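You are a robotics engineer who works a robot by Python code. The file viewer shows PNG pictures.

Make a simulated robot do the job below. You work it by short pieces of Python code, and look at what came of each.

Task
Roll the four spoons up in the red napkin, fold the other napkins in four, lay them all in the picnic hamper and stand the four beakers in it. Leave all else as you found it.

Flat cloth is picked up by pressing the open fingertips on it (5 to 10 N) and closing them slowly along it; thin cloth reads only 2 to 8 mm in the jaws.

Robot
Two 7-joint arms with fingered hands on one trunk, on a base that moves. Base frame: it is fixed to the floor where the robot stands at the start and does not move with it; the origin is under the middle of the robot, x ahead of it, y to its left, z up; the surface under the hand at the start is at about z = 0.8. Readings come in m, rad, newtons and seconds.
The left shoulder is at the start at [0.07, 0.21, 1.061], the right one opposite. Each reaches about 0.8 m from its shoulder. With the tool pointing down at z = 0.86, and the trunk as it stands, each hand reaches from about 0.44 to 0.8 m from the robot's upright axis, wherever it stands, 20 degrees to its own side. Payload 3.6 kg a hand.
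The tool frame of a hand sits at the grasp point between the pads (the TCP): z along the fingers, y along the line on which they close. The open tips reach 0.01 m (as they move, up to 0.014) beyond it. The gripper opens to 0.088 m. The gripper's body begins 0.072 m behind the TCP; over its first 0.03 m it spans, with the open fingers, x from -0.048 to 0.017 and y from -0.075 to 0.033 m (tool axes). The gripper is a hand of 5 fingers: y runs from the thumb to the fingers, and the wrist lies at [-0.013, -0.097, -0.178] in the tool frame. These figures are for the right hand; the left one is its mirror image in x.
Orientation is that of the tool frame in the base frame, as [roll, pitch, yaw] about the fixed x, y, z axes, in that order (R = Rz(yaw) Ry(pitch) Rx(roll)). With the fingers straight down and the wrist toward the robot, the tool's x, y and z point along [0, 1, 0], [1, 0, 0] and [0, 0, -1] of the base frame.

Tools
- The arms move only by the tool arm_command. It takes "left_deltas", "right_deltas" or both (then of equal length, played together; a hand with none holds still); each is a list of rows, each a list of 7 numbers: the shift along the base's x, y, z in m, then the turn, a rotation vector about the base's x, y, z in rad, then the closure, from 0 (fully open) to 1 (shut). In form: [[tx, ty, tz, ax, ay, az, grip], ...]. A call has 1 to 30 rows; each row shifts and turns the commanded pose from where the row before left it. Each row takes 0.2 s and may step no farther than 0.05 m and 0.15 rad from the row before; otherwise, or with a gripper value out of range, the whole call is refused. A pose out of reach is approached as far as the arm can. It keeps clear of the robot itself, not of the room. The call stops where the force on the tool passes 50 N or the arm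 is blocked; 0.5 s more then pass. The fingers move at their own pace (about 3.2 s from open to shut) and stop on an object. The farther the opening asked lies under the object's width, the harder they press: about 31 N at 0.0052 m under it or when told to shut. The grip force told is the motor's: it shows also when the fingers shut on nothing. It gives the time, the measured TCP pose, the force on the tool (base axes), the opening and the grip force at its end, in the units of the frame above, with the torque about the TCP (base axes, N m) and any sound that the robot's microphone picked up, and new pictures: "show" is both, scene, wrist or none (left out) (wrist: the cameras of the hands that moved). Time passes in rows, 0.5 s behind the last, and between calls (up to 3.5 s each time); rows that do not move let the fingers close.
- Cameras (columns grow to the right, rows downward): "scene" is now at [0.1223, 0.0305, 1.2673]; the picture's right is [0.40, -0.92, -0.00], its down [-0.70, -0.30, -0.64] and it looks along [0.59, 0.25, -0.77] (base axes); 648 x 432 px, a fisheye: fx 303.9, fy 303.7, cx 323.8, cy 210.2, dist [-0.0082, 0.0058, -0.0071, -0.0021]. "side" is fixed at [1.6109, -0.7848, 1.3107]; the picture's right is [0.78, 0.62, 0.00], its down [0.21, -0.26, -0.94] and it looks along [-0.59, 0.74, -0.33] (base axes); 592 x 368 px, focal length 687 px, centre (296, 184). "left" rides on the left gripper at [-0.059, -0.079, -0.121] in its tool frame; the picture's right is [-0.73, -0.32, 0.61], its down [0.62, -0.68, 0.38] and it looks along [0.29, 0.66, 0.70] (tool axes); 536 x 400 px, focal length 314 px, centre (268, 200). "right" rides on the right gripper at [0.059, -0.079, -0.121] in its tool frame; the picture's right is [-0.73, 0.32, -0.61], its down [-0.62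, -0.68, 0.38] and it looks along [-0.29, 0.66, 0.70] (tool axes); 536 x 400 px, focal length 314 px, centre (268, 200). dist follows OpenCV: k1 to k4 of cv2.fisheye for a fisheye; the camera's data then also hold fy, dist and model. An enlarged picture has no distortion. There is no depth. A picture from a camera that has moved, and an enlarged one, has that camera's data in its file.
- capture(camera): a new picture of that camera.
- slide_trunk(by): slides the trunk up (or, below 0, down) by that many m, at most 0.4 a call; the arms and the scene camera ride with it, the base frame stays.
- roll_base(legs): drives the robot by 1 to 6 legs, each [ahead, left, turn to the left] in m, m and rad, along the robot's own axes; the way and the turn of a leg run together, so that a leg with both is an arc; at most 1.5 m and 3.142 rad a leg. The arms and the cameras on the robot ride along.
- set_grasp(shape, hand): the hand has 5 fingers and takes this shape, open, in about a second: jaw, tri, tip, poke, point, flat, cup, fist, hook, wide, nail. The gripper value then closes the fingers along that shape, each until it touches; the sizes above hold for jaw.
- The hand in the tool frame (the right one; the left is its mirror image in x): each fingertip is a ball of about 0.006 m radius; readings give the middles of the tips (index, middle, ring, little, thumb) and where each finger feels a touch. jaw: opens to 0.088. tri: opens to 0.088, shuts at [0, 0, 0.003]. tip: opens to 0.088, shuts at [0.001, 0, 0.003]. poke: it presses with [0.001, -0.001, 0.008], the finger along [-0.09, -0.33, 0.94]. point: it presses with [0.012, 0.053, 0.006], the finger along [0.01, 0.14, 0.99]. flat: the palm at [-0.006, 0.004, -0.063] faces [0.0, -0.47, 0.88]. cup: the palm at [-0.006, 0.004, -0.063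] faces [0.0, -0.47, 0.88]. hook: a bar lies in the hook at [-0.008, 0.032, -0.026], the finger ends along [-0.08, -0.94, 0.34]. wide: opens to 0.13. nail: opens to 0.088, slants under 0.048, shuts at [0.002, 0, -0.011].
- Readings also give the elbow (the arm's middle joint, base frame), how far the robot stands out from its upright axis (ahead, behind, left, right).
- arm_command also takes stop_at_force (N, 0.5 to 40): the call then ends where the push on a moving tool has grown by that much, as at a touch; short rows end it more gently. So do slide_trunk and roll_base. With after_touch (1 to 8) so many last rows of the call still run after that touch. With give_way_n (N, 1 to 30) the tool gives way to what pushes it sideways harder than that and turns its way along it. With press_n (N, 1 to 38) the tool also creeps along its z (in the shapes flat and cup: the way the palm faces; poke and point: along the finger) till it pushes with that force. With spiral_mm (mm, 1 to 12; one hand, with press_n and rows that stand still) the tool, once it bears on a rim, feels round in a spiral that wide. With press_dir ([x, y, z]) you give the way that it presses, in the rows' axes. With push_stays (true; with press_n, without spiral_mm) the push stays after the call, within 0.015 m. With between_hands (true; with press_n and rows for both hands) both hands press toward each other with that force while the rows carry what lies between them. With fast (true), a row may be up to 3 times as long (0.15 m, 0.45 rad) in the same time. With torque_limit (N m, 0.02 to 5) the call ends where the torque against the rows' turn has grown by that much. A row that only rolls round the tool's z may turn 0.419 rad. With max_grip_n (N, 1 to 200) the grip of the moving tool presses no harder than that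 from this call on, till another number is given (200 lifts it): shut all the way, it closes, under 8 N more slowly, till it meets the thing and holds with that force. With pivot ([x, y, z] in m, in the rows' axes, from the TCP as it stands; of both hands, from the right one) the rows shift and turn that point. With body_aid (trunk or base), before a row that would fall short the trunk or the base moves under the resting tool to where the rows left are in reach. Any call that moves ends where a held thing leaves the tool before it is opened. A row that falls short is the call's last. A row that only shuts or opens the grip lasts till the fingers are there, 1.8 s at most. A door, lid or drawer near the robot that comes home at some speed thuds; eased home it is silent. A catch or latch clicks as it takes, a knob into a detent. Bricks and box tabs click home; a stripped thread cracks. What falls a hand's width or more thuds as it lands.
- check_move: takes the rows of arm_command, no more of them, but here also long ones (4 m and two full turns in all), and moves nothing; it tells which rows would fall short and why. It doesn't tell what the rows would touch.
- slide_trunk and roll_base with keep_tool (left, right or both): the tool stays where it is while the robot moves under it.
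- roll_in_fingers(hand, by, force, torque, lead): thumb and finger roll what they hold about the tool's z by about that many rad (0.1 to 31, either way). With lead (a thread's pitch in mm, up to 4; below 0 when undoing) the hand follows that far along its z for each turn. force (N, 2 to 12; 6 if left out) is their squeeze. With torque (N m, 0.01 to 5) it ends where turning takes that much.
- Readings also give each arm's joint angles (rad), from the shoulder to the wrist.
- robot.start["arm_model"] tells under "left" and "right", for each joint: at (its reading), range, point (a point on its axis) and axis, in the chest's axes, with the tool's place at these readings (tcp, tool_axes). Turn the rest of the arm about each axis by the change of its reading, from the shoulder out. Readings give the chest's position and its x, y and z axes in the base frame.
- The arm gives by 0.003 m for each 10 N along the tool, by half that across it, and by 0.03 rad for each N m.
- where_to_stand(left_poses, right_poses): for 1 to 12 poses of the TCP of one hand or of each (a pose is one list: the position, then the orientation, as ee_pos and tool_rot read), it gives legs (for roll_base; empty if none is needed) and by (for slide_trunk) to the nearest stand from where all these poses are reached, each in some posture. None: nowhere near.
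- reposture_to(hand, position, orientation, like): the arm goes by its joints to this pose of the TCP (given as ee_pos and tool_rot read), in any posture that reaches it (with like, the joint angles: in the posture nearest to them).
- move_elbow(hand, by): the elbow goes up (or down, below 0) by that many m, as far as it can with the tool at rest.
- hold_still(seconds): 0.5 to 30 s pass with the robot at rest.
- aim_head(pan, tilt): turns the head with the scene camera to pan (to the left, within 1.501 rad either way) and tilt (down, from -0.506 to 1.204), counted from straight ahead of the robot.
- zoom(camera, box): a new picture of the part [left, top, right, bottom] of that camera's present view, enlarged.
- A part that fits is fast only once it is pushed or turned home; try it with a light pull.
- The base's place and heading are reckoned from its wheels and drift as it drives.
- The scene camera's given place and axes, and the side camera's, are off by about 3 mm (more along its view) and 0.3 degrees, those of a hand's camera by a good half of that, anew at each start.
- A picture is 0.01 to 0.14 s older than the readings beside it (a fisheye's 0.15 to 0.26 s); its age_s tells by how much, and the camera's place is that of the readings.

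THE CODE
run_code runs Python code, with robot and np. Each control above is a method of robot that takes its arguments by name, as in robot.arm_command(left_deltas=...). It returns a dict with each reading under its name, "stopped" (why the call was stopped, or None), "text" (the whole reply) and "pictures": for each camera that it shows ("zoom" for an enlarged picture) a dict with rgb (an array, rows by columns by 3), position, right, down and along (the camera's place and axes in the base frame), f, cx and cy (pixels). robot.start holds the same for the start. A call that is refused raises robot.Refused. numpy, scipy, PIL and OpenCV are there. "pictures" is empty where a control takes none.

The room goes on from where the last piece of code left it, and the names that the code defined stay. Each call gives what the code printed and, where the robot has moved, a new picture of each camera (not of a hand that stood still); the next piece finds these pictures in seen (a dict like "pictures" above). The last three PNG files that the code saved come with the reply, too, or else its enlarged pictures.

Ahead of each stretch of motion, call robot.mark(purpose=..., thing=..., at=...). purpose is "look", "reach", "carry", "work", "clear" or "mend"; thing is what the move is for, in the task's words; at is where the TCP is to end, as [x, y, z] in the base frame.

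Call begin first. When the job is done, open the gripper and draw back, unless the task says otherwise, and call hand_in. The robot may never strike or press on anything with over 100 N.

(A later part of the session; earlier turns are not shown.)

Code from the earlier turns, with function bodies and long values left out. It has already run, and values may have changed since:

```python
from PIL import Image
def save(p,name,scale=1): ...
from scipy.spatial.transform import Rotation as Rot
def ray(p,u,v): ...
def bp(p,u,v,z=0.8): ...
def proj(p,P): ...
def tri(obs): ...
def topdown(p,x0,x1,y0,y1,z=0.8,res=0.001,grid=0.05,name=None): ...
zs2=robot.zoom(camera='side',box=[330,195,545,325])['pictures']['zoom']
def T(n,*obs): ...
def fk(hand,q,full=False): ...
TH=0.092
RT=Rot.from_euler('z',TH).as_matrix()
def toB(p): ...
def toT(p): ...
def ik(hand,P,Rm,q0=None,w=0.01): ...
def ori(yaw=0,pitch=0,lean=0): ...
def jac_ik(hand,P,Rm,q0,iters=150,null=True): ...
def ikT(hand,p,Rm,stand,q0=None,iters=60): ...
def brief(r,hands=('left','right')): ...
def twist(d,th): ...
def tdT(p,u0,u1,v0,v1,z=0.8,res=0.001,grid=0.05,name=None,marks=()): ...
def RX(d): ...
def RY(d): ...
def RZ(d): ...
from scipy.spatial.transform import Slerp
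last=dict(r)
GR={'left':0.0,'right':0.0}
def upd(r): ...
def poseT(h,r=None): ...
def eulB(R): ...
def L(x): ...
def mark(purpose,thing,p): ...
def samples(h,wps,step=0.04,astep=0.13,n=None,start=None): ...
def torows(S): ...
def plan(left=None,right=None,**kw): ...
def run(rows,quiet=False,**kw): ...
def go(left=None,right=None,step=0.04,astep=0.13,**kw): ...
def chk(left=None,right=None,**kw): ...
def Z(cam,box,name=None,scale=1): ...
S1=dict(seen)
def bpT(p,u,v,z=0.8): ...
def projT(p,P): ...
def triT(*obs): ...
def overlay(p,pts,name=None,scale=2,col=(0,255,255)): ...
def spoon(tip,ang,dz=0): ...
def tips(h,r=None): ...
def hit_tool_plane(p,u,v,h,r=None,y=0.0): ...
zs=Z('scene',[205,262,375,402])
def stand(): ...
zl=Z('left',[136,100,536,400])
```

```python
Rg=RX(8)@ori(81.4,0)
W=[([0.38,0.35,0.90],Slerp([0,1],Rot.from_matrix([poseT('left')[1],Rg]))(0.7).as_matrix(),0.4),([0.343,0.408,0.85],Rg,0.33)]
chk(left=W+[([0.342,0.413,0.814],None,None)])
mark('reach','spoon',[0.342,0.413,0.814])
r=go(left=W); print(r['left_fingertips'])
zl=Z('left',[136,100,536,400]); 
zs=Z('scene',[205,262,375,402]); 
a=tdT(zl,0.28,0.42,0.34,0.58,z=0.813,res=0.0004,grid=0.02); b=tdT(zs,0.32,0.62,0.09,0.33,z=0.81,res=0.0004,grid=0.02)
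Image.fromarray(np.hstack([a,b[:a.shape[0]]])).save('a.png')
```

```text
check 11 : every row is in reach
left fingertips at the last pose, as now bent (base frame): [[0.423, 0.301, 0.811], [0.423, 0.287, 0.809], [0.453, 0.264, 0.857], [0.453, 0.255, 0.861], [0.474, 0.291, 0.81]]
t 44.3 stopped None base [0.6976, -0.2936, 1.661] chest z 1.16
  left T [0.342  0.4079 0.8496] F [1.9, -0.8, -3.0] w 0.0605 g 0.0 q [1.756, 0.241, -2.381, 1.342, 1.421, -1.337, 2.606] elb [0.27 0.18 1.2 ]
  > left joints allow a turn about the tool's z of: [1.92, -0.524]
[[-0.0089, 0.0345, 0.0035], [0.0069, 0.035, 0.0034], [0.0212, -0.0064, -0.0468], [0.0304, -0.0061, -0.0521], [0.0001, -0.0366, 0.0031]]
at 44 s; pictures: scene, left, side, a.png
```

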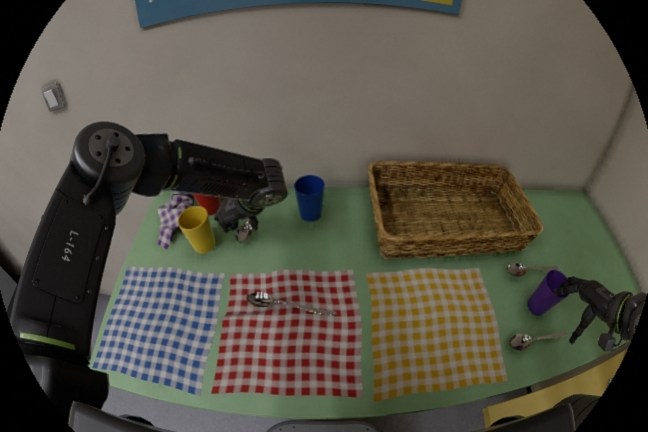

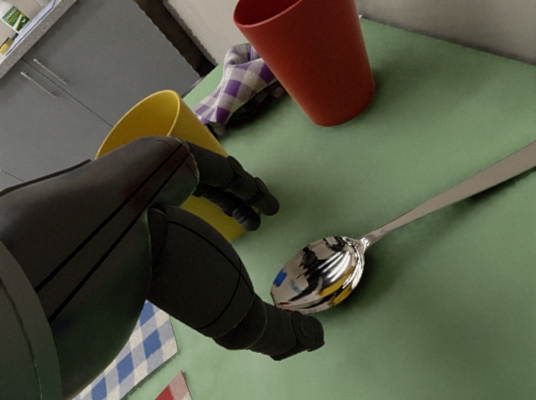

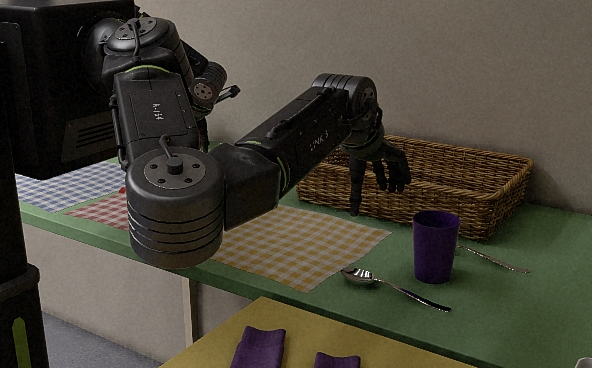

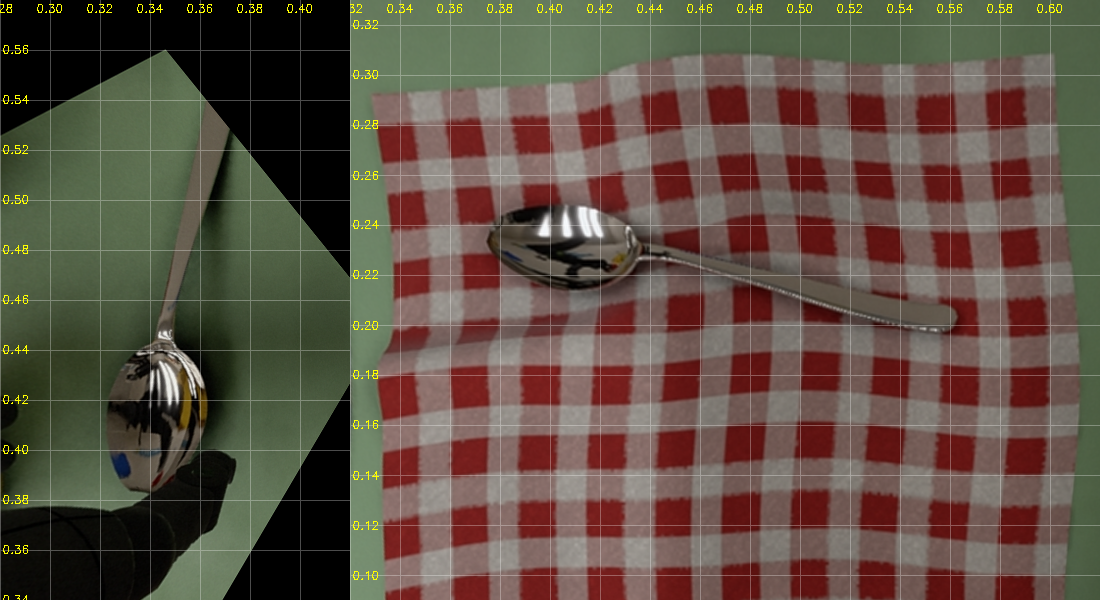

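```python
r=go(left=[([0.3425,0.4145,0.815],None,0.38,3),(None,None,0.62,1),(None,None,0.62,2)],max_grip_n=8); print(r['left_fingertips'])
zl=Z('left',[180,150,420,330],'a.png',1.5)
```

```text
t 47.5 stopped stopped in row 6 (left hand): the held thing left the tool; the commanded pose is now the measured one base [0.6976, -0.2936, 1.661] chest z 1.16
  left T [0.3431 0.4153 0.8148] F [1.9, -0.9, -2.9] w 0.0316 g 0.1 q [1.658, 0.206, -2.381, 1.232, 1.389, -1.302, 2.595] elb [0.28 0.19 1.16]
  > left joints allow a turn about the tool's z of: [3.491, -0.524]
  > stopped in row 6 (left hand): the held thing left the tool; the commanded pose is now the measured one
[[-0.0072, 0.0221, 0.0031], [0.0072, 0.0225, 0.004], [0.021, -0.0054, -0.0491], [0.0314, -0.0057, -0.054], [0.0001, -0.0227, 0.003]]
at 48 s; pictures: scene, left, side, a.png
```

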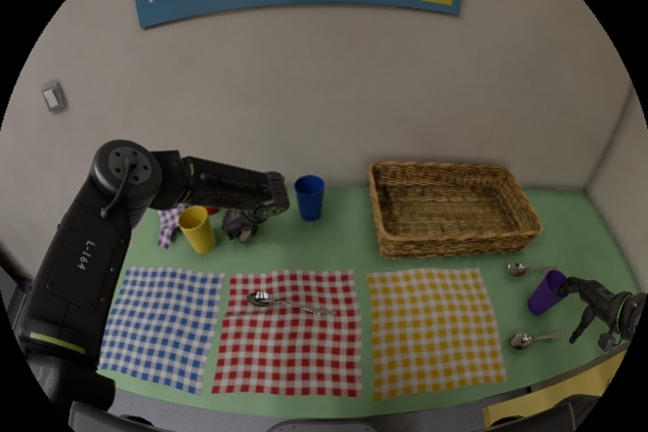

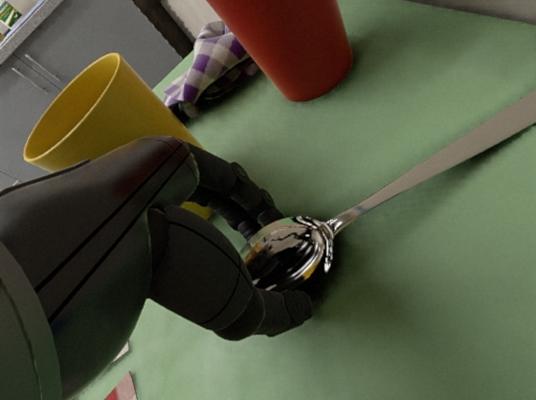

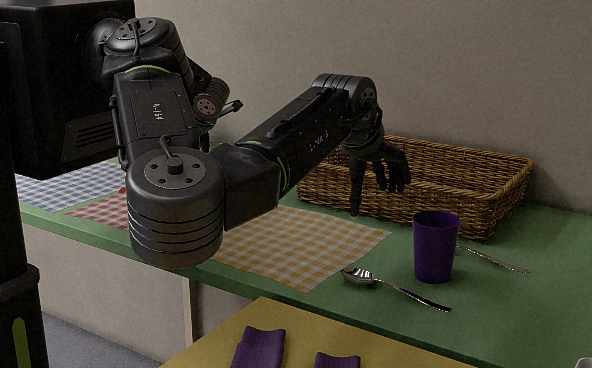

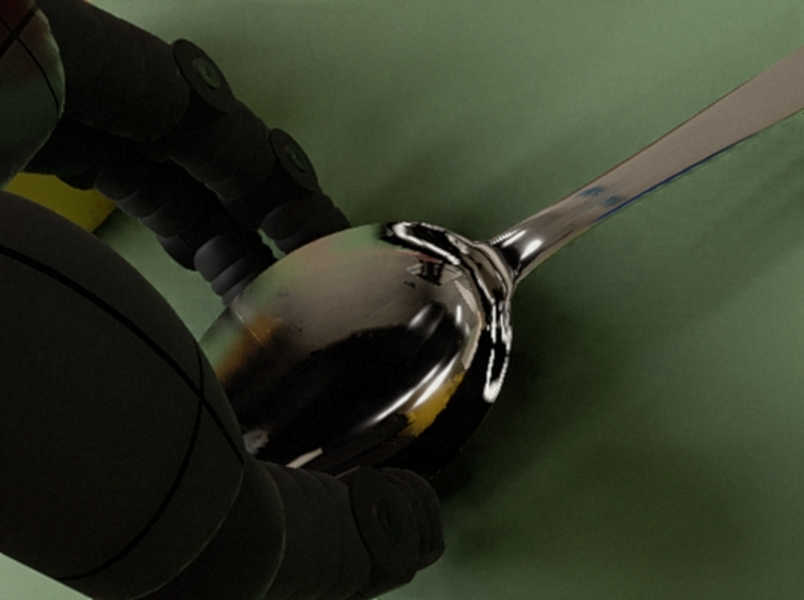

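```python
A1=dict(seen)
mark('mend','spoon',[0.350,0.465,0.822])
r=go(left=[([0.3425,0.4145,0.815],None,0.42,3),([0.344,0.425,0.828],None,0.42,2),([0.350,0.465,0.832],None,0.68,3)]); print(r['left_fingertips'])
zl=Z('left',[200,130,500,354],'a.png',2)
zs=Z('scene',[215,180,285,250],'b.png',1)
```

```text
t 50.4 stopped None base [0.6976, -0.2936, 1.661] chest z 1.16
  left T [0.3499 0.4644 0.8317] F [1.8, -0.6, -2.9] w 0.0286 g 0.0 q [1.583, 0.112, -2.314, 0.899, 1.435, -1.321, 2.365] elb [0.31 0.19 1.14]
  > left joints allow a turn about the tool's z of: [1.92, -0.349]
[[-0.0063, 0.0194, 0.0029], [0.0071, 0.02, 0.0028], [0.0207, -0.006, -0.0456], [0.0312, -0.0073, -0.0521], [-0.0003, -0.0195, 0.0023]]
at 50 s; pictures: scene, left, side, a.png, b.png
```

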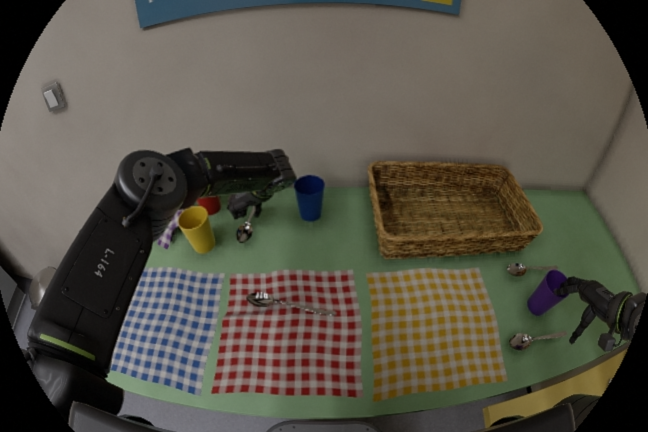

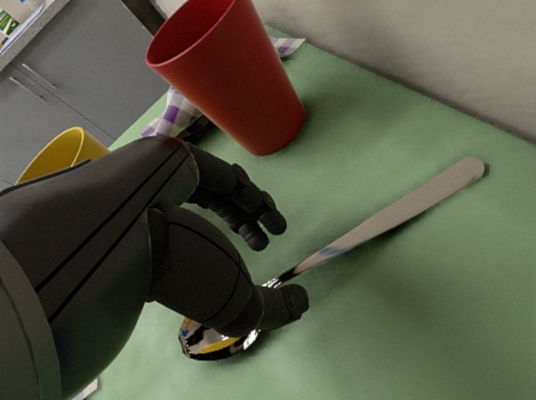

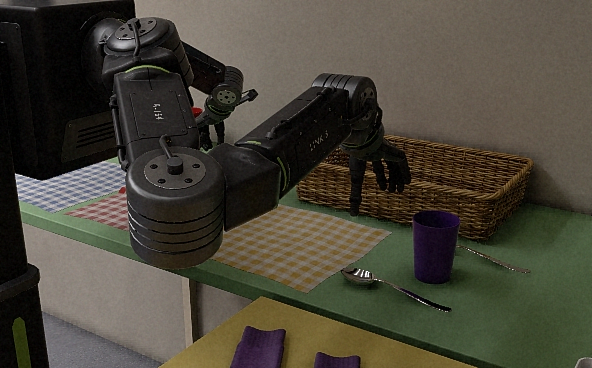

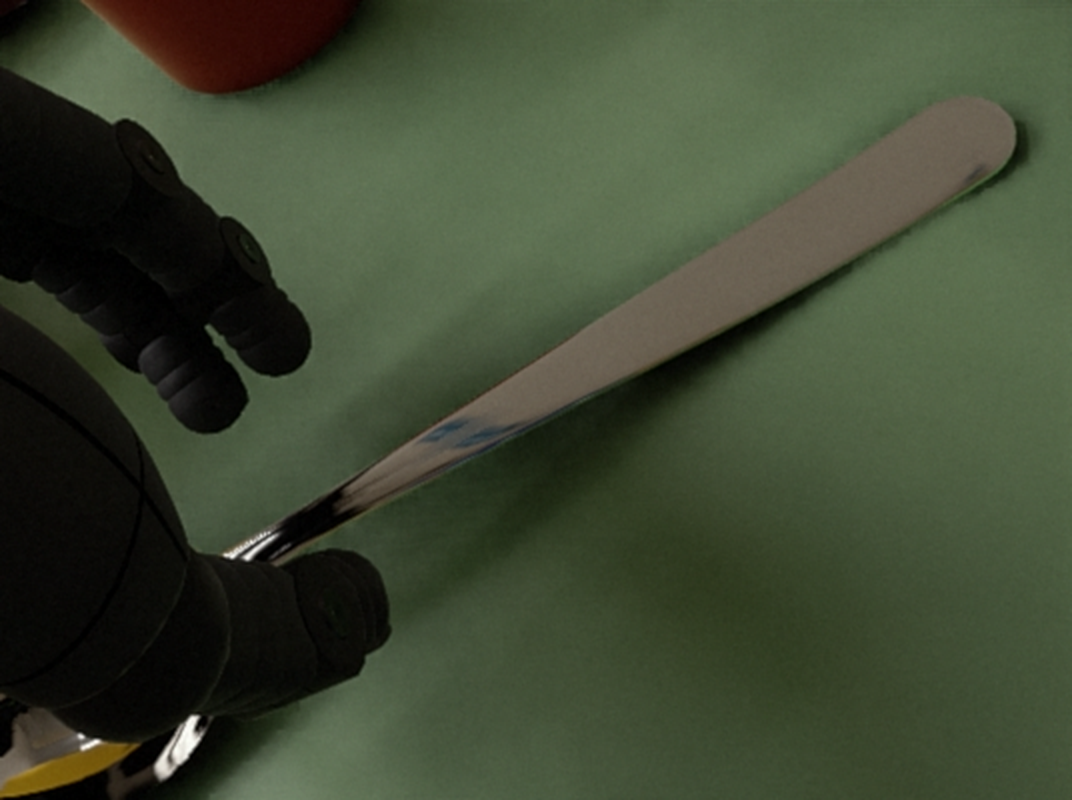

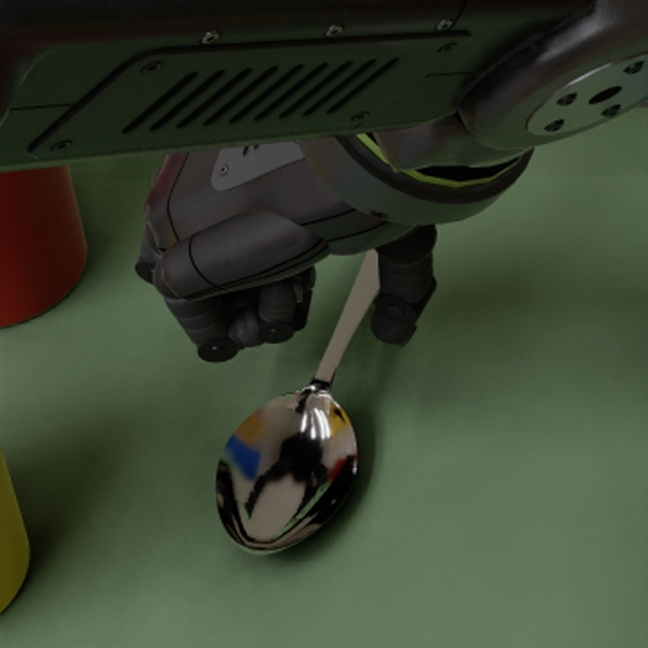

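```python
def curve_tri(pa,pts_a,pb,pts_b):
    """points in pa against a polyline in pb"""
    pts_b=np.array(pts_b,float); t=np.linspace(-0.5,len(pts_b)-0.5,300)
    from scipy.interpolate import interp1d
    B=interp1d(np.arange(len(pts_b)),pts_b,axis=0,fill_value='extrapolate')(t)
    for a in pts_a:
        o=[triT((pa,*a),(pb,*b)) for b in B]; i=int(np.argmin([x[1].sum() for x in o])); print(a,o[i][0],o[i][1],round(t[i],2))
curve_tri(zs,[(320,385),(335,345),(355,300),(372,262)],zl,np.array([(270,548),(400,468),(520,400),(660,320),(800,245),(1000,120)])/2)
print(bpT(zl,1003/2,118/2,0.804), tips('left'))
```

```text
(320, 385) [0.344  0.4506 0.8062] [0.     0.0001] 0.02
(335, 345) [0.3389 0.4865 0.7857] [0.0001 0.0001] 1.63
(355, 300) [0.3219 0.5647 0.7255] [0.0001 0.0002] 4.06
(372, 262) [0.3262 0.5811 0.7288] [0.0002 0.0002] 4.44
[0.3655 0.5693 0.804 ] [[0.3317 0.4739 0.8301]
 [0.3291 0.4608 0.8284]
 [0.3528 0.437  0.8739]
 [0.3525 0.4256 0.8789]
 [0.3693 0.4621 0.829 ]]
at 50 s; pictures: none, as the robot has not moved
```

```python
A=np.array([1.0453,0.0347,0.8122]); B=np.array([1.2356,0.045,0.8022]); d=(B-A)*[1,1,0]; d/=np.linalg.norm(d); n=np.cross(d,[0,0,1])
for uv in [(60,424),(150,412),(150,470),(190,503),(255,470),(290,482),(340,503),(390,528),(450,560),(520,595),(590,625),(640,641),(671,645)]:
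    o=np.array(zs2['position']); rr=ray(zs2,uv[0]/2,uv[1]/2); X=o+rr*((A-o)@n)/(rr@n); print(uv,round((X-A)@d,4),round(X[2],4))
# table height from wall/table line and beaker foot seen by the left camera at two places
print('red napkin far-left corner',triT((S1['left'],406,263),(S1['scene'],*projT(S1['scene'],[0.333,0.303,0.8]))))
print('blue far-right',triT((S1['left'],391,276),(A1['left'],129,342)))
print(triT((S1['left'],391,276),(S1['scene'],*projT(S1['scene'],[0.313,0.301,0.8]))))
```

```text
(60, 424) 0.0023 0.8151
(150, 412) 0.0322 0.8276
(150, 470) 0.0328 0.8093
(190, 503) 0.0463 0.8028
(255, 470) 0.0667 0.8195
(290, 482) 0.0779 0.8191
(340, 503) 0.0937 0.8173
(390, 528) 0.1093 0.8144
(450, 560) 0.1278 0.8103
(520, 595) 0.1489 0.8064
(590, 625) 0.1696 0.804
(640, 641) 0.1839 0.8039
(671, 645) 0.1925 0.8056
red napkin far-left corner (array([0.3296, 0.3082, 0.7907]), array([0.0005, 0.0005]))
blue far-right (array([0.3105, 0.3026, 0.8014]), array([0.002, 0.002]))
(array([0.3112, 0.304 , 0.7949]), array([0.0002, 0.0002]))
at 50 s; pictures: none, as the robot has not moved
```

```python
print(bpT(zl,270/2,548/2,0.8185),bpT(zl,400/2,468/2,0.817),bpT(zl,520/2,400/2,0.814))
c=bpT(zl,340/2,505/2,0.818); print(c)
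r=go(left=[([c[0]+0.0003,0.464,0.821],RX(6)@ori(81.4,1),0.8,2),(None,None,0.98,1),(None,None,0.98,3)],max_grip_n=12); print(r['left_fingertips'])
zl=Z('left',[200,130,500,354],'a.png',1.5)
```

```text
[0.3515 0.4535 0.8185] [0.3544 0.4756 0.817 ] [0.3567 0.4947 0.814 ]
[0.3533 0.4656 0.818 ]
t 53.3 stopped None base [0.6976, -0.2935, 1.661] chest z 1.16
  left T [0.3542 0.4644 0.8224] F [1.4, -0.6, -0.1] w 0.0014 g 2.5 q [1.541, 0.075, -2.307, 0.813, 1.443, -1.337, 2.314] elb [0.32 0.19 1.13]
  > left_touch: [-, [0.0074, 0.0017, 0.0053], -, -, [0.0002, -0.0012, 0.0052]]
  > left joints allow a turn about the tool's z of: [1.745, -0.175]
[[-0.0067, 0.0047, 0.0027], [0.0076, 0.0055, 0.0021], [0.0217, -0.0044, -0.052], [0.0314, -0.005, -0.0572], [-0.0014, -0.0039, 0.0023]]
at 53 s; pictures: scene, left, side, a.png
```

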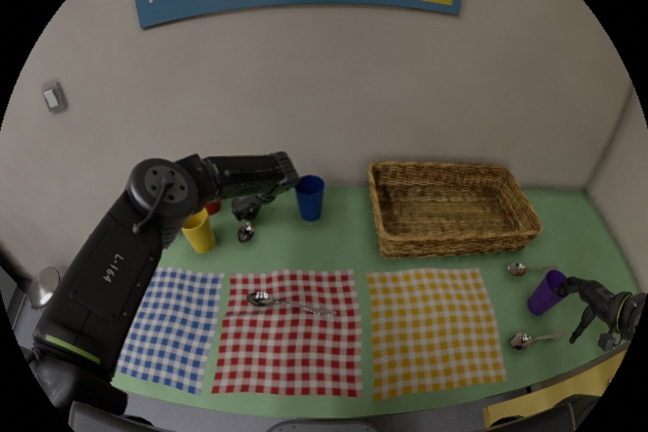

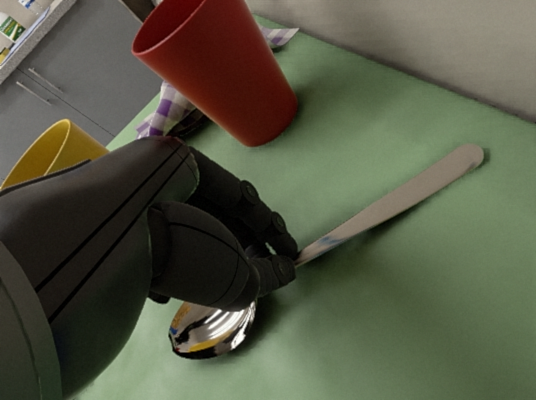

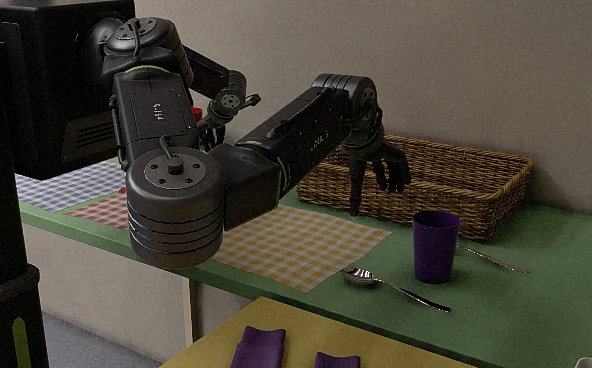

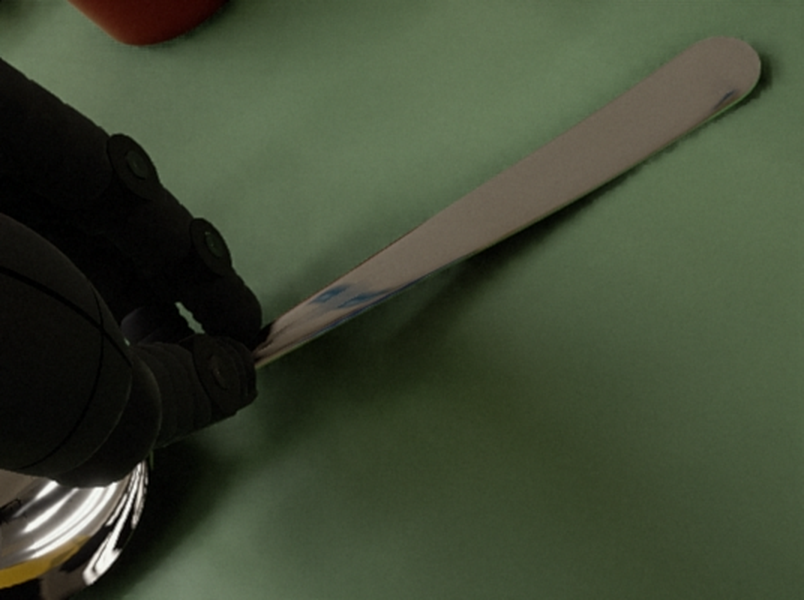

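```python
r=go(left=[(None,None,0.87,1),([0.3542,0.4655,0.8188],None,0.87,2),(None,None,1.0,1),(None,None,1.0,2)],max_grip_n=12); print(r['left_fingertips'])
```

```text
t 56.5 stopped None base [0.6976, -0.2936, 1.661] chest z 1.16
  left T [0.3538 0.4655 0.8176] F [2.0, -0.4, -3.4] w 0.0 g 11.5 q [1.525, 0.068, -2.307, 0.791, 1.442, -1.332, 2.307] elb [0.33 0.19 1.13]
  > left_touch: [[-0.0064, 0.0054, -0.0102], -, -, -, -]
  > left joints allow a turn about the tool's z of: [1.745, -0.175]
[[-0.0083, 0.0032, 0.0039], [0.0075, 0.0033, 0.0017], [0.0203, -0.0056, -0.0529], [0.0306, -0.0061, -0.058], [0.0006, 0.0003, 0.0007]]
at 57 s; pictures: scene, left, side
```

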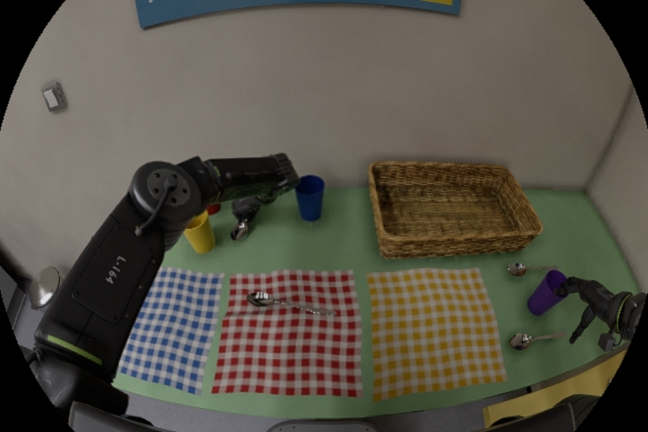

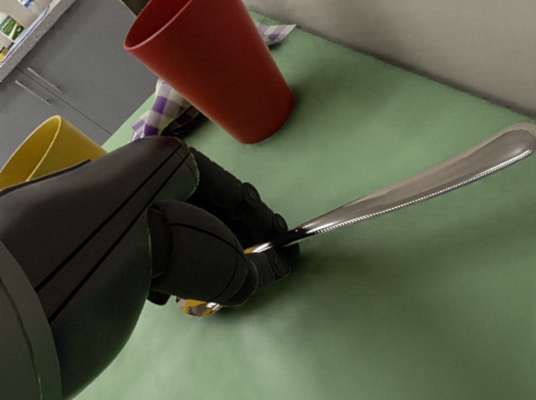

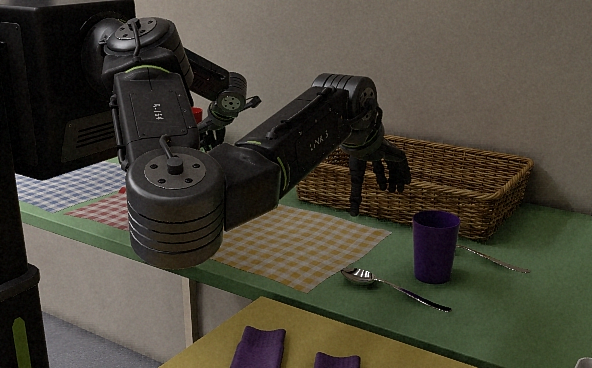

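```python
CMD={h:poseT(h) for h in('left','right')}
def plan(left=None,right=None,**kw):
    W={h:w for h,w in(('left',left),('right',right)) if w}
    S={h:samples(h,w,start=CMD[h],**kw) for h,w in W.items()}
    n=max(len(x[0]) for x in S.values())-1
    return {h+'_deltas':torows(S[h] if len(S[h][0])-1==n else samples(h,W[h],n=n,start=CMD[h],**kw)) for h in W}
def sync(hs=('left','right')):
    for h in hs: CMD[h]=poseT(h)
def run(rows,quiet=False,**kw):
    n=len(next(iter(rows.values())))
    nch=int(np.ceil(n/30)); sz=int(np.ceil(n/nch))
    for i in range(0,n,sz):
        r=upd(robot.arm_command(**{k:v[i:i+sz] for k,v in rows.items()},**kw))
        for k,v in rows.items():
            h=k.split('_')[0]; GR[h]=v[i:i+sz][-1][6]; p,R=CMD[h]
            for row in v[i:i+sz]:
                p=p+RT.T@np.array(row[:3]); R=Rot.from_rotvec(RT.T@np.array(row[3:6])).as_matrix()@R
            CMD[h]=(p,R)
            if r['stopped'] or 'press_n' in kw or np.linalg.norm(p-poseT(h)[0])>0.006: 
                if not(r['stopped'] or 'press_n' in kw): print('!! off',h,poseT(h)[0]-p)
                CMD[h]=poseT(h)
        if r['stopped']: break
    if not quiet: brief(r,[k.split('_')[0] for k in rows])
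    return r
r=go(left=[(None,None,0.72,3),([0.3535,0.459,0.8195],None,0.72,2)]); print(r['left_fingertips'])
zl=Z('left',[160,130,536,400]); zs=Z('scene',[215,180,285,250])
a=tdT(zl,0.30,0.40,0.37,0.58,z=0.817,res=0.0003,grid=0.01,marks=tips('left')[[0,1,4]]); b=tdT(zs,0.30,0.40,0.37,0.58,z=0.817,res=0.0003,grid=0.01,marks=tips('left')[[0,1,4]])
Image.fromarray(np.hstack([a,b])).save('a.png')
```

```text
t 59.5 stopped None base [0.6976, -0.2936, 1.661] chest z 1.16
  left T [0.3536 0.4591 0.8195] F [2.1, -0.7, -3.2] w 0.0251 g 0.1 q [1.55, 0.091, -2.309, 0.86, 1.433, -1.339, 2.346] elb [0.32 0.19 1.13]
  > left joints allow a turn about the tool's z of: [1.745, -0.175]
[[-0.0085, 0.0177, 0.0028], [0.0075, 0.0185, 0.0024], [0.0215, -0.0057, -0.0471], [0.0303, -0.0069, -0.0521], [-0.0001, -0.0188, 0.0026]]
at 60 s; pictures: scene, left, side, a.png
```

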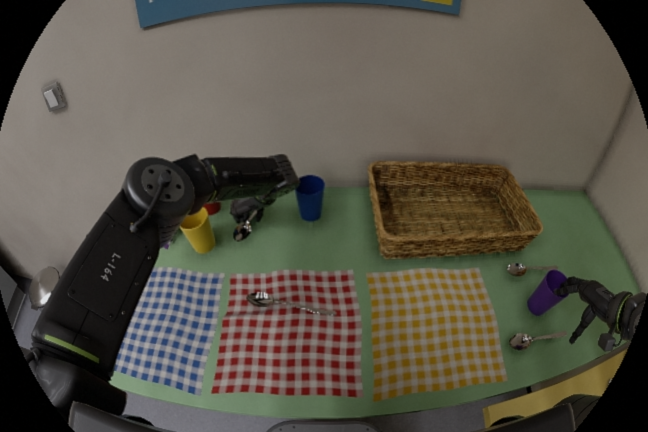

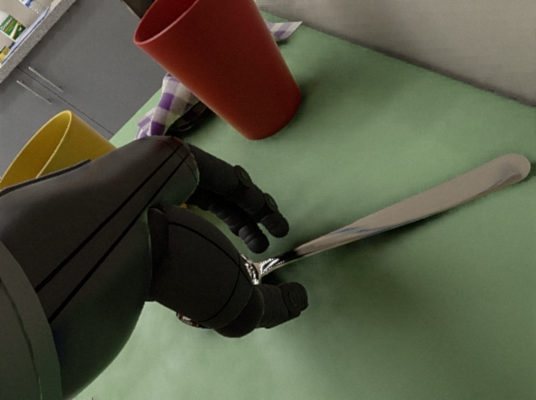

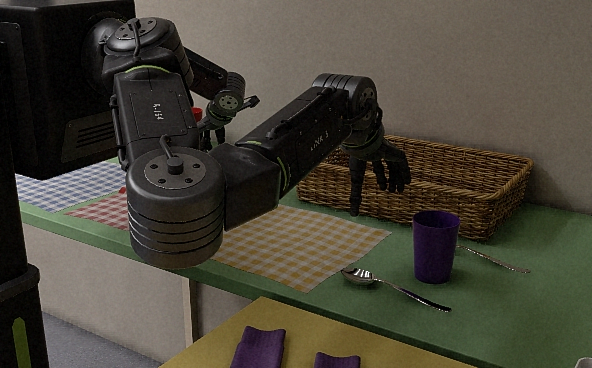

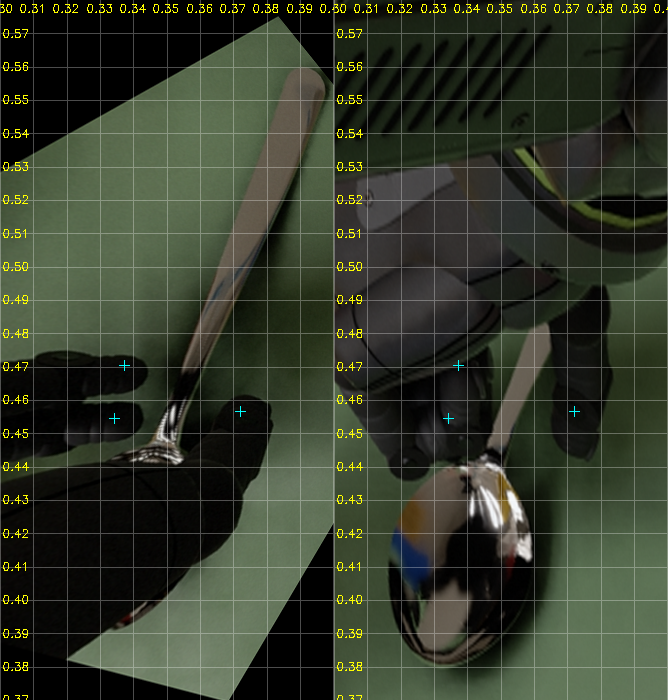

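```python
r=go(left=[([0.3530,0.4585,0.8192],RZ(73)@RY(6)@ori(0,0) if False else RX(6)@ori(73,1),0.82,2),(None,None,1.0,1),(None,None,1.0,3)],max_grip_n=4); print(r['left_fingertips'])
```

```text
t 62.2 stopped None base [0.6976, -0.2936, 1.661] chest z 1.16
  left T [0.3532 0.4587 0.8195] F [2.1, -0.4, -2.1] w 0.0016 g 3.7 q [1.581, 0.127, -2.332, 0.976, 1.36, -1.279, 2.318] elb [0.31 0.19 1.14]
  > left_touch: [[-0.0068, 0.0014, 0.0038], [0.0076, 0.0023, 0.0028], -, -, [-0.0002, -0.0041, 0.0033]]
  > left joints allow a turn about the tool's z of: [1.745, -0.349]
[[-0.0076, 0.0054, 0.0031], [0.0086, 0.0059, 0.0044], [0.0214, -0.0061, -0.0501], [0.0301, -0.0077, -0.056], [-0.0003, -0.0094, 0.0029]]
at 62 s; pictures: scene, left, side
```

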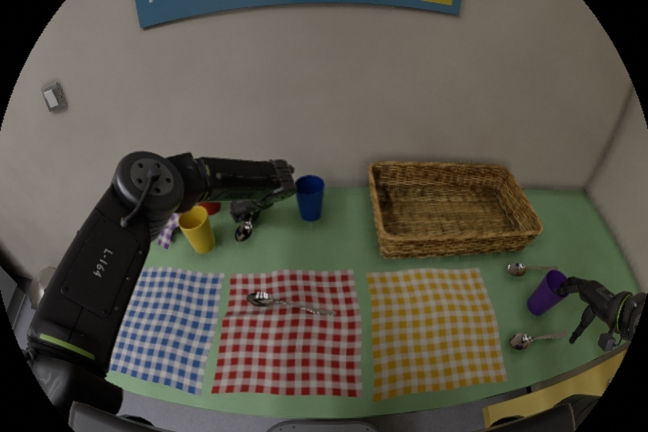

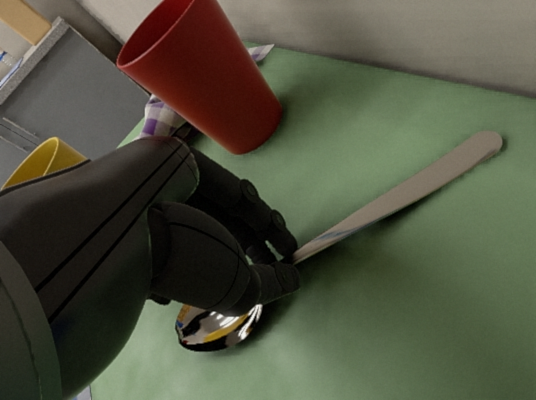

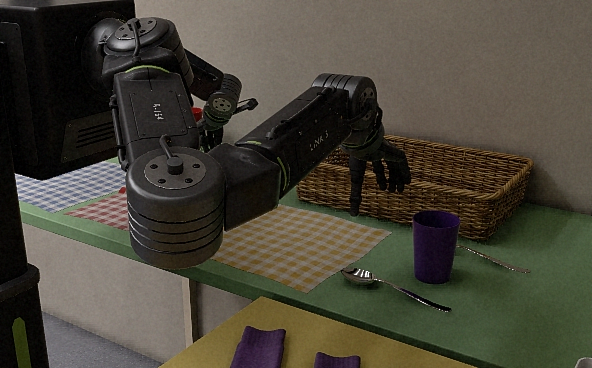

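```python
G1=dict(seen); R1=CMD['left'][1]
mark('carry','spoon',[0.453,0.222,0.826])
Rp=RZ(-79)@R1
r=go(left=[([0.354,0.455,0.85],None,1,3),([0.41,0.33,0.865],RZ(-45)@R1,1,6),([0.453,0.223,0.848],Rp,1,6)]); print(r['left_fingertips'])
```

```text
t 63.3 stopped stopped in row 4 (left hand): the held thing left the tool; the commanded pose is now the measured one base [0.6976, -0.2936, 1.661] chest z 1.16
  left T [0.3546 0.4545 0.8498] F [2.1, 0.0, -3.2] w 0.0011 g 3.0 q [1.66, 0.168, -2.309, 1.084, 1.358, -1.323, 2.33] elb [0.3  0.19 1.17]
  > left joints allow a turn about the tool's z of: [1.571, -0.349]
  > stopped in row 4 (left hand): the held thing left the tool; the commanded pose is now the measured one
[[-0.0063, 0.0047, 0.0033], [0.0083, 0.0029, 0.0018], [0.0215, -0.0044, -0.052], [0.0315, -0.0066, -0.0577], [-0.0013, -0.0037, 0.001]]
at 63 s; pictures: scene, left, side
```

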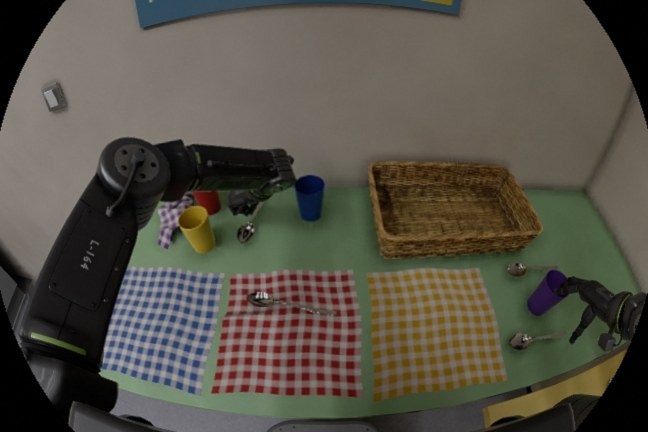

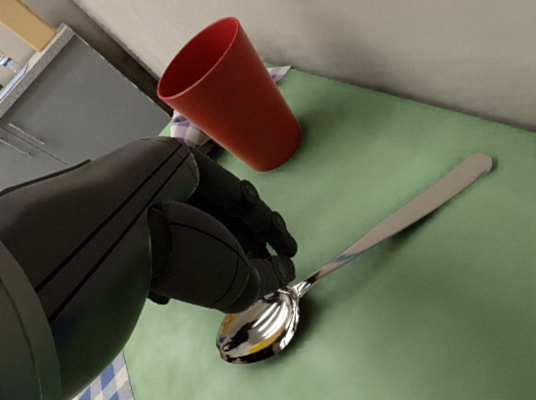

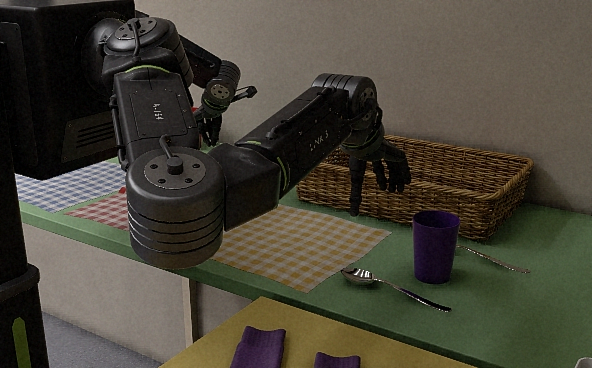

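```python
zl=Z('left',[160,130,536,400]); zs=Z('scene',[215,180,285,250])
a=tdT(zl,0.30,0.41,0.37,0.58,z=0.817,res=0.0003,grid=0.01); b=tdT(zs,0.30,0.41,0.37,0.58,z=0.817,res=0.0003,grid=0.01)
Image.fromarray(np.hstack([a,b])).save('a.png')
print(bpT(seen['left'],298,291,0.818),bpT(seen['left'],490,160,0.805),bpT(seen['left'],222,358,0.814))
```

```text
[0.355  0.4461 0.818 ] [0.3809 0.5657 0.805 ] [0.344  0.3848 0.814 ]
at 63 s; pictures: a.png
```

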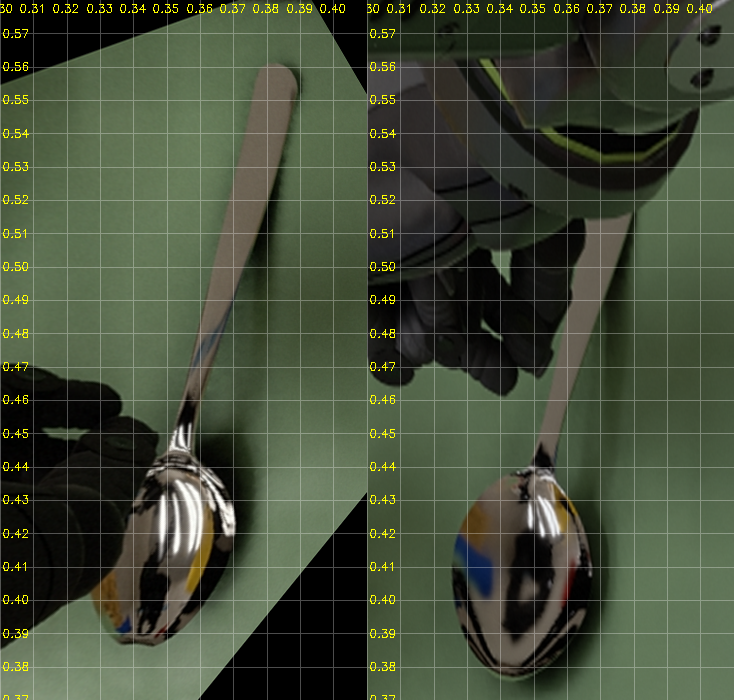

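```python
mark('mend','spoon',[0.357,0.4555,0.8135])
r=go(left=[([0.357,0.4555,0.84],RX(4)@ori(78.5,1),0.74,3),([0.357,0.4555,0.8135],None,0.74,3),(None,None,1.0,1),(None,None,1.0,3)],max_grip_n=5); print(r['left_fingertips'])
```

```text
t 67.0 stopped None base [0.6976, -0.2936, 1.661] chest z 1.16
  left T [0.3566 0.4553 0.8137] F [2.5, -0.6, -3.4] w 0.0 g 3.8 q [1.527, 0.094, -2.274, 0.857, 1.4, -1.349, 2.288] elb [0.32 0.19 1.13]
  > left joints allow a turn about the tool's z of: [1.745, -0.175]
[[-0.0073, 0.0016, 0.0032], [0.0084, 0.0005, 0.0027], [0.021, -0.0062, -0.0514], [0.0315, -0.0066, -0.0577], [-0.0002, -0.0061, 0.0024]]
at 67 s; pictures: scene, left, side
```

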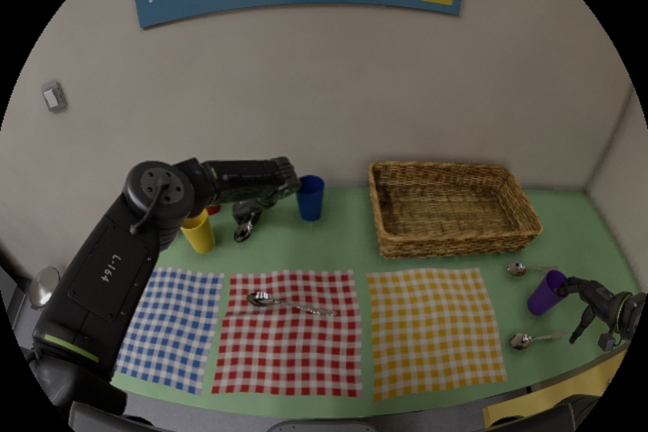

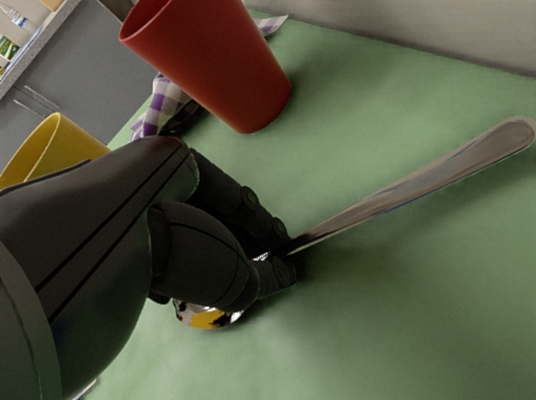

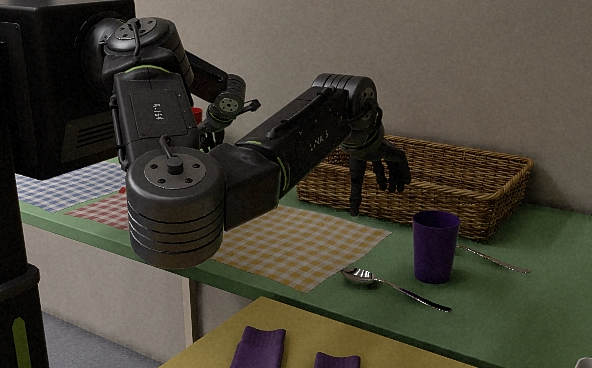

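```python
mark('carry','spoon',[0.453,0.222,0.826])
r=go(left=[([0.357,0.450,0.842],None,1,5)]); print(r['left_fingertips'])
zs=Z('scene',[205,175,295,265],'a.png',1)
```

```text
t 68.5 stopped None base [0.6976, -0.2936, 1.661] chest z 1.16
  left T [0.357  0.4501 0.8417] F [2.1, -0.9, -4.0] w 0.0 g 2.4 q [1.604, 0.14, -2.255, 0.977, 1.398, -1.395, 2.32] elb [0.3  0.19 1.15]
  > left joints allow a turn about the tool's z of: [1.745, -0.175]
[[-0.0073, 0.0016, 0.0032], [0.0084, 0.0005, 0.0027], [0.0208, -0.0046, -0.0504], [0.0313, -0.0054, -0.0559], [-0.0002, -0.0061, 0.0024]]
at 69 s; pictures: scene, left, side, a.png
```

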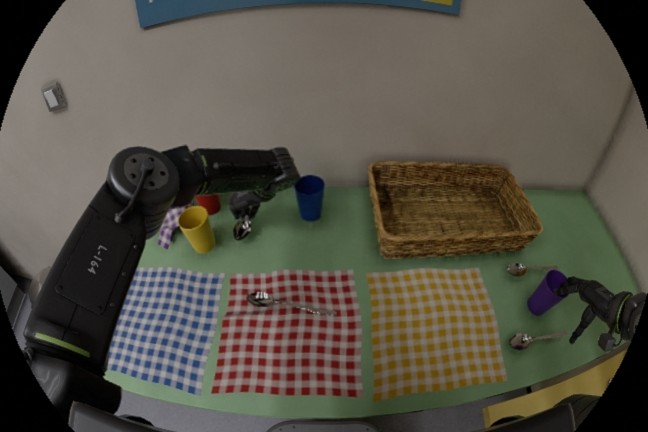

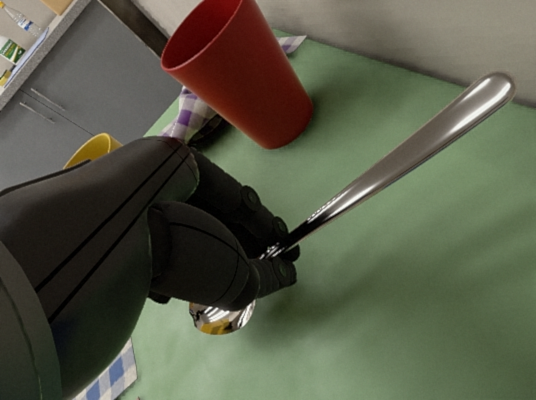

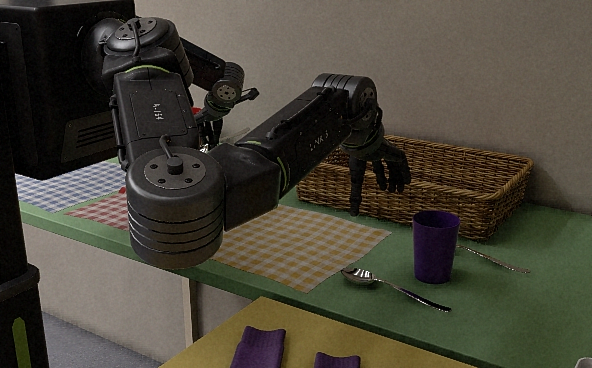

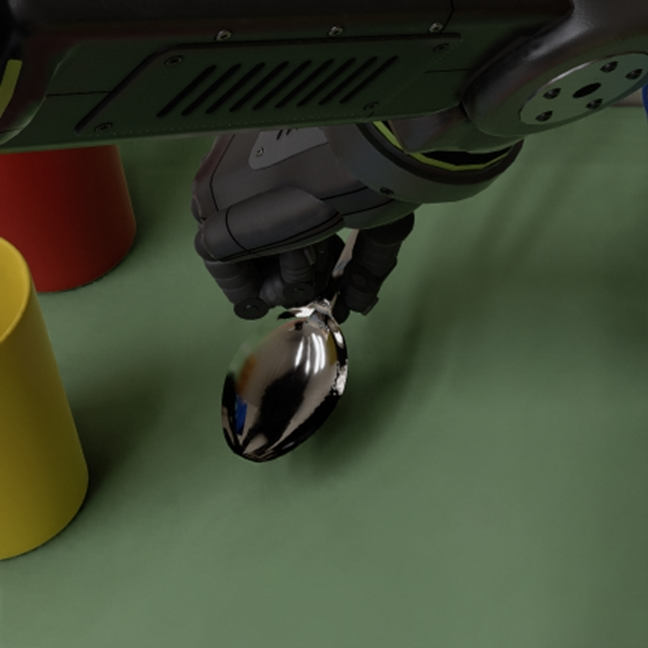

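```python
print(hit_tool_plane(seen['left'],505,78,'left',y=-0.003),hit_tool_plane(seen['left'],200,330,'left',y=-0.003))
print(triT((zs,258,461),(seen['left'],197,328)))
r=go(left=[([0.358,0.44,0.858],RX(6)@CMD['left'][1],1,4)]); print(r['left_fingertips'])
zs=Z('scene',[205,175,295,265],'a.png',1)
```

```text
(array([0.3832, 0.5619, 0.8567]), array([-0.1155, -0.003 , -0.0071])) (array([0.3474, 0.389 , 0.8336]), array([ 0.0622, -0.003 ,  0.0037]))
(array([0.3354, 0.3792, 0.8223]), array([0.0004, 0.0004]))
t 69.9 stopped None base [0.6976, -0.2936, 1.661] chest z 1.1589
  left T [0.3578 0.4399 0.8584] F [2.0, -0.7, -4.1] w 0.0 g 2.8 q [1.7, 0.19, -2.306, 1.196, 1.353, -1.372, 2.512] elb [0.29 0.19 1.18]
  > left joints allow a turn about the tool's z of: [1.92, -0.349]
[[-0.0073, 0.0016, 0.0032], [0.0084, 0.0005, 0.0027], [0.0208, -0.0046, -0.0504], [0.0313, -0.0054, -0.0559], [-0.0002, -0.0061, 0.0024]]
at 70 s; pictures: scene, left, side, a.png
```

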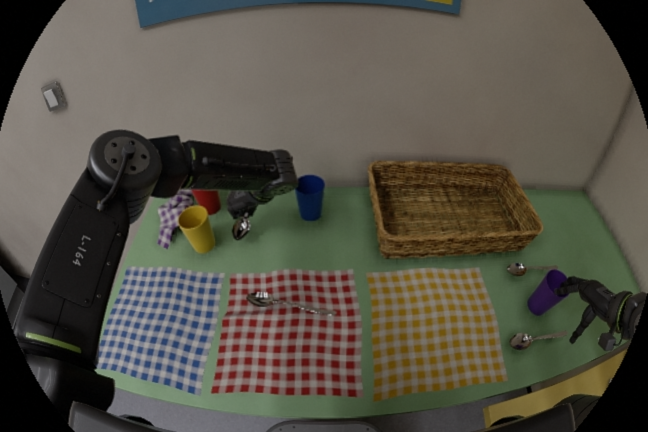

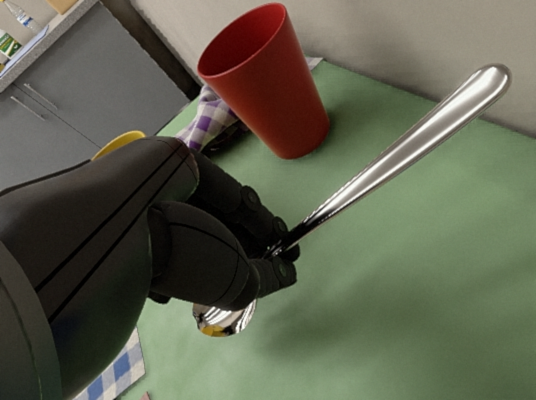

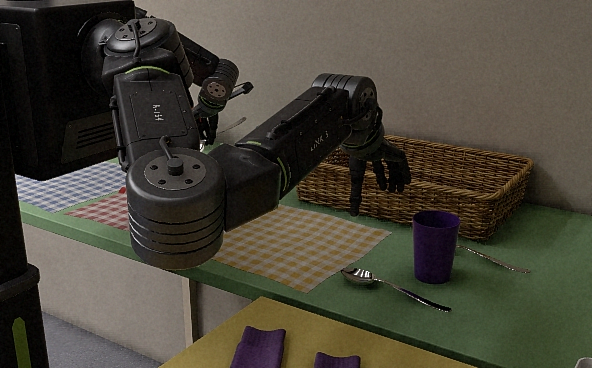

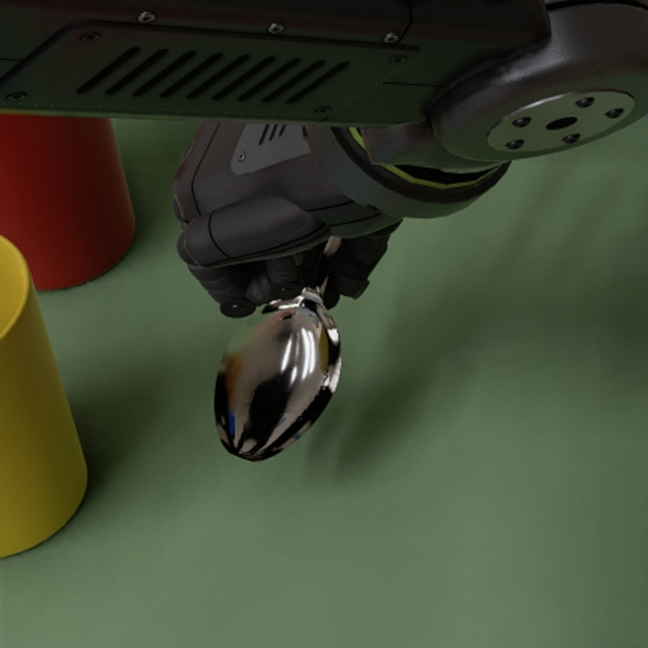

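```python
Rp=RZ(-2.5)@RY(5)@ori(0,0)
Rm=Slerp([0,1],Rot.from_matrix([CMD['left'][1],Rp]))(0.5).as_matrix()
r=go(left=[([0.41,0.33,0.868],Rm,1,8),([0.451,0.223,0.85],Rp,1,8)]); print(r['left_fingertips'])
zl=Z('left',[136,100,536,400],'a.png',1.5)
```

```text
t 73.7 stopped None base [0.6976, -0.2936, 1.661] chest z 1.1587
  left T [0.4512 0.2224 0.8497] F [1.4, -0.2, -0.6] w 0.0 g 2.8 q [1.925, 0.302, -2.445, 2.283, 0.681, -1.166, 2.229] elb [0.25 0.17 1.24]
  > left_touch: [[-0.0063, 0.0021, -0.0099], -, -, -, -]
  > left joints allow a turn about the tool's z of: [1.047, -1.396]
[[-0.0073, 0.0016, 0.0032], [0.0069, 0.0014, 0.004], [0.0208, -0.0046, -0.0504], [0.0313, -0.0054, -0.0559], [-0.0002, -0.0061, 0.0024]]
at 74 s; pictures: scene, left, side, a.png
```

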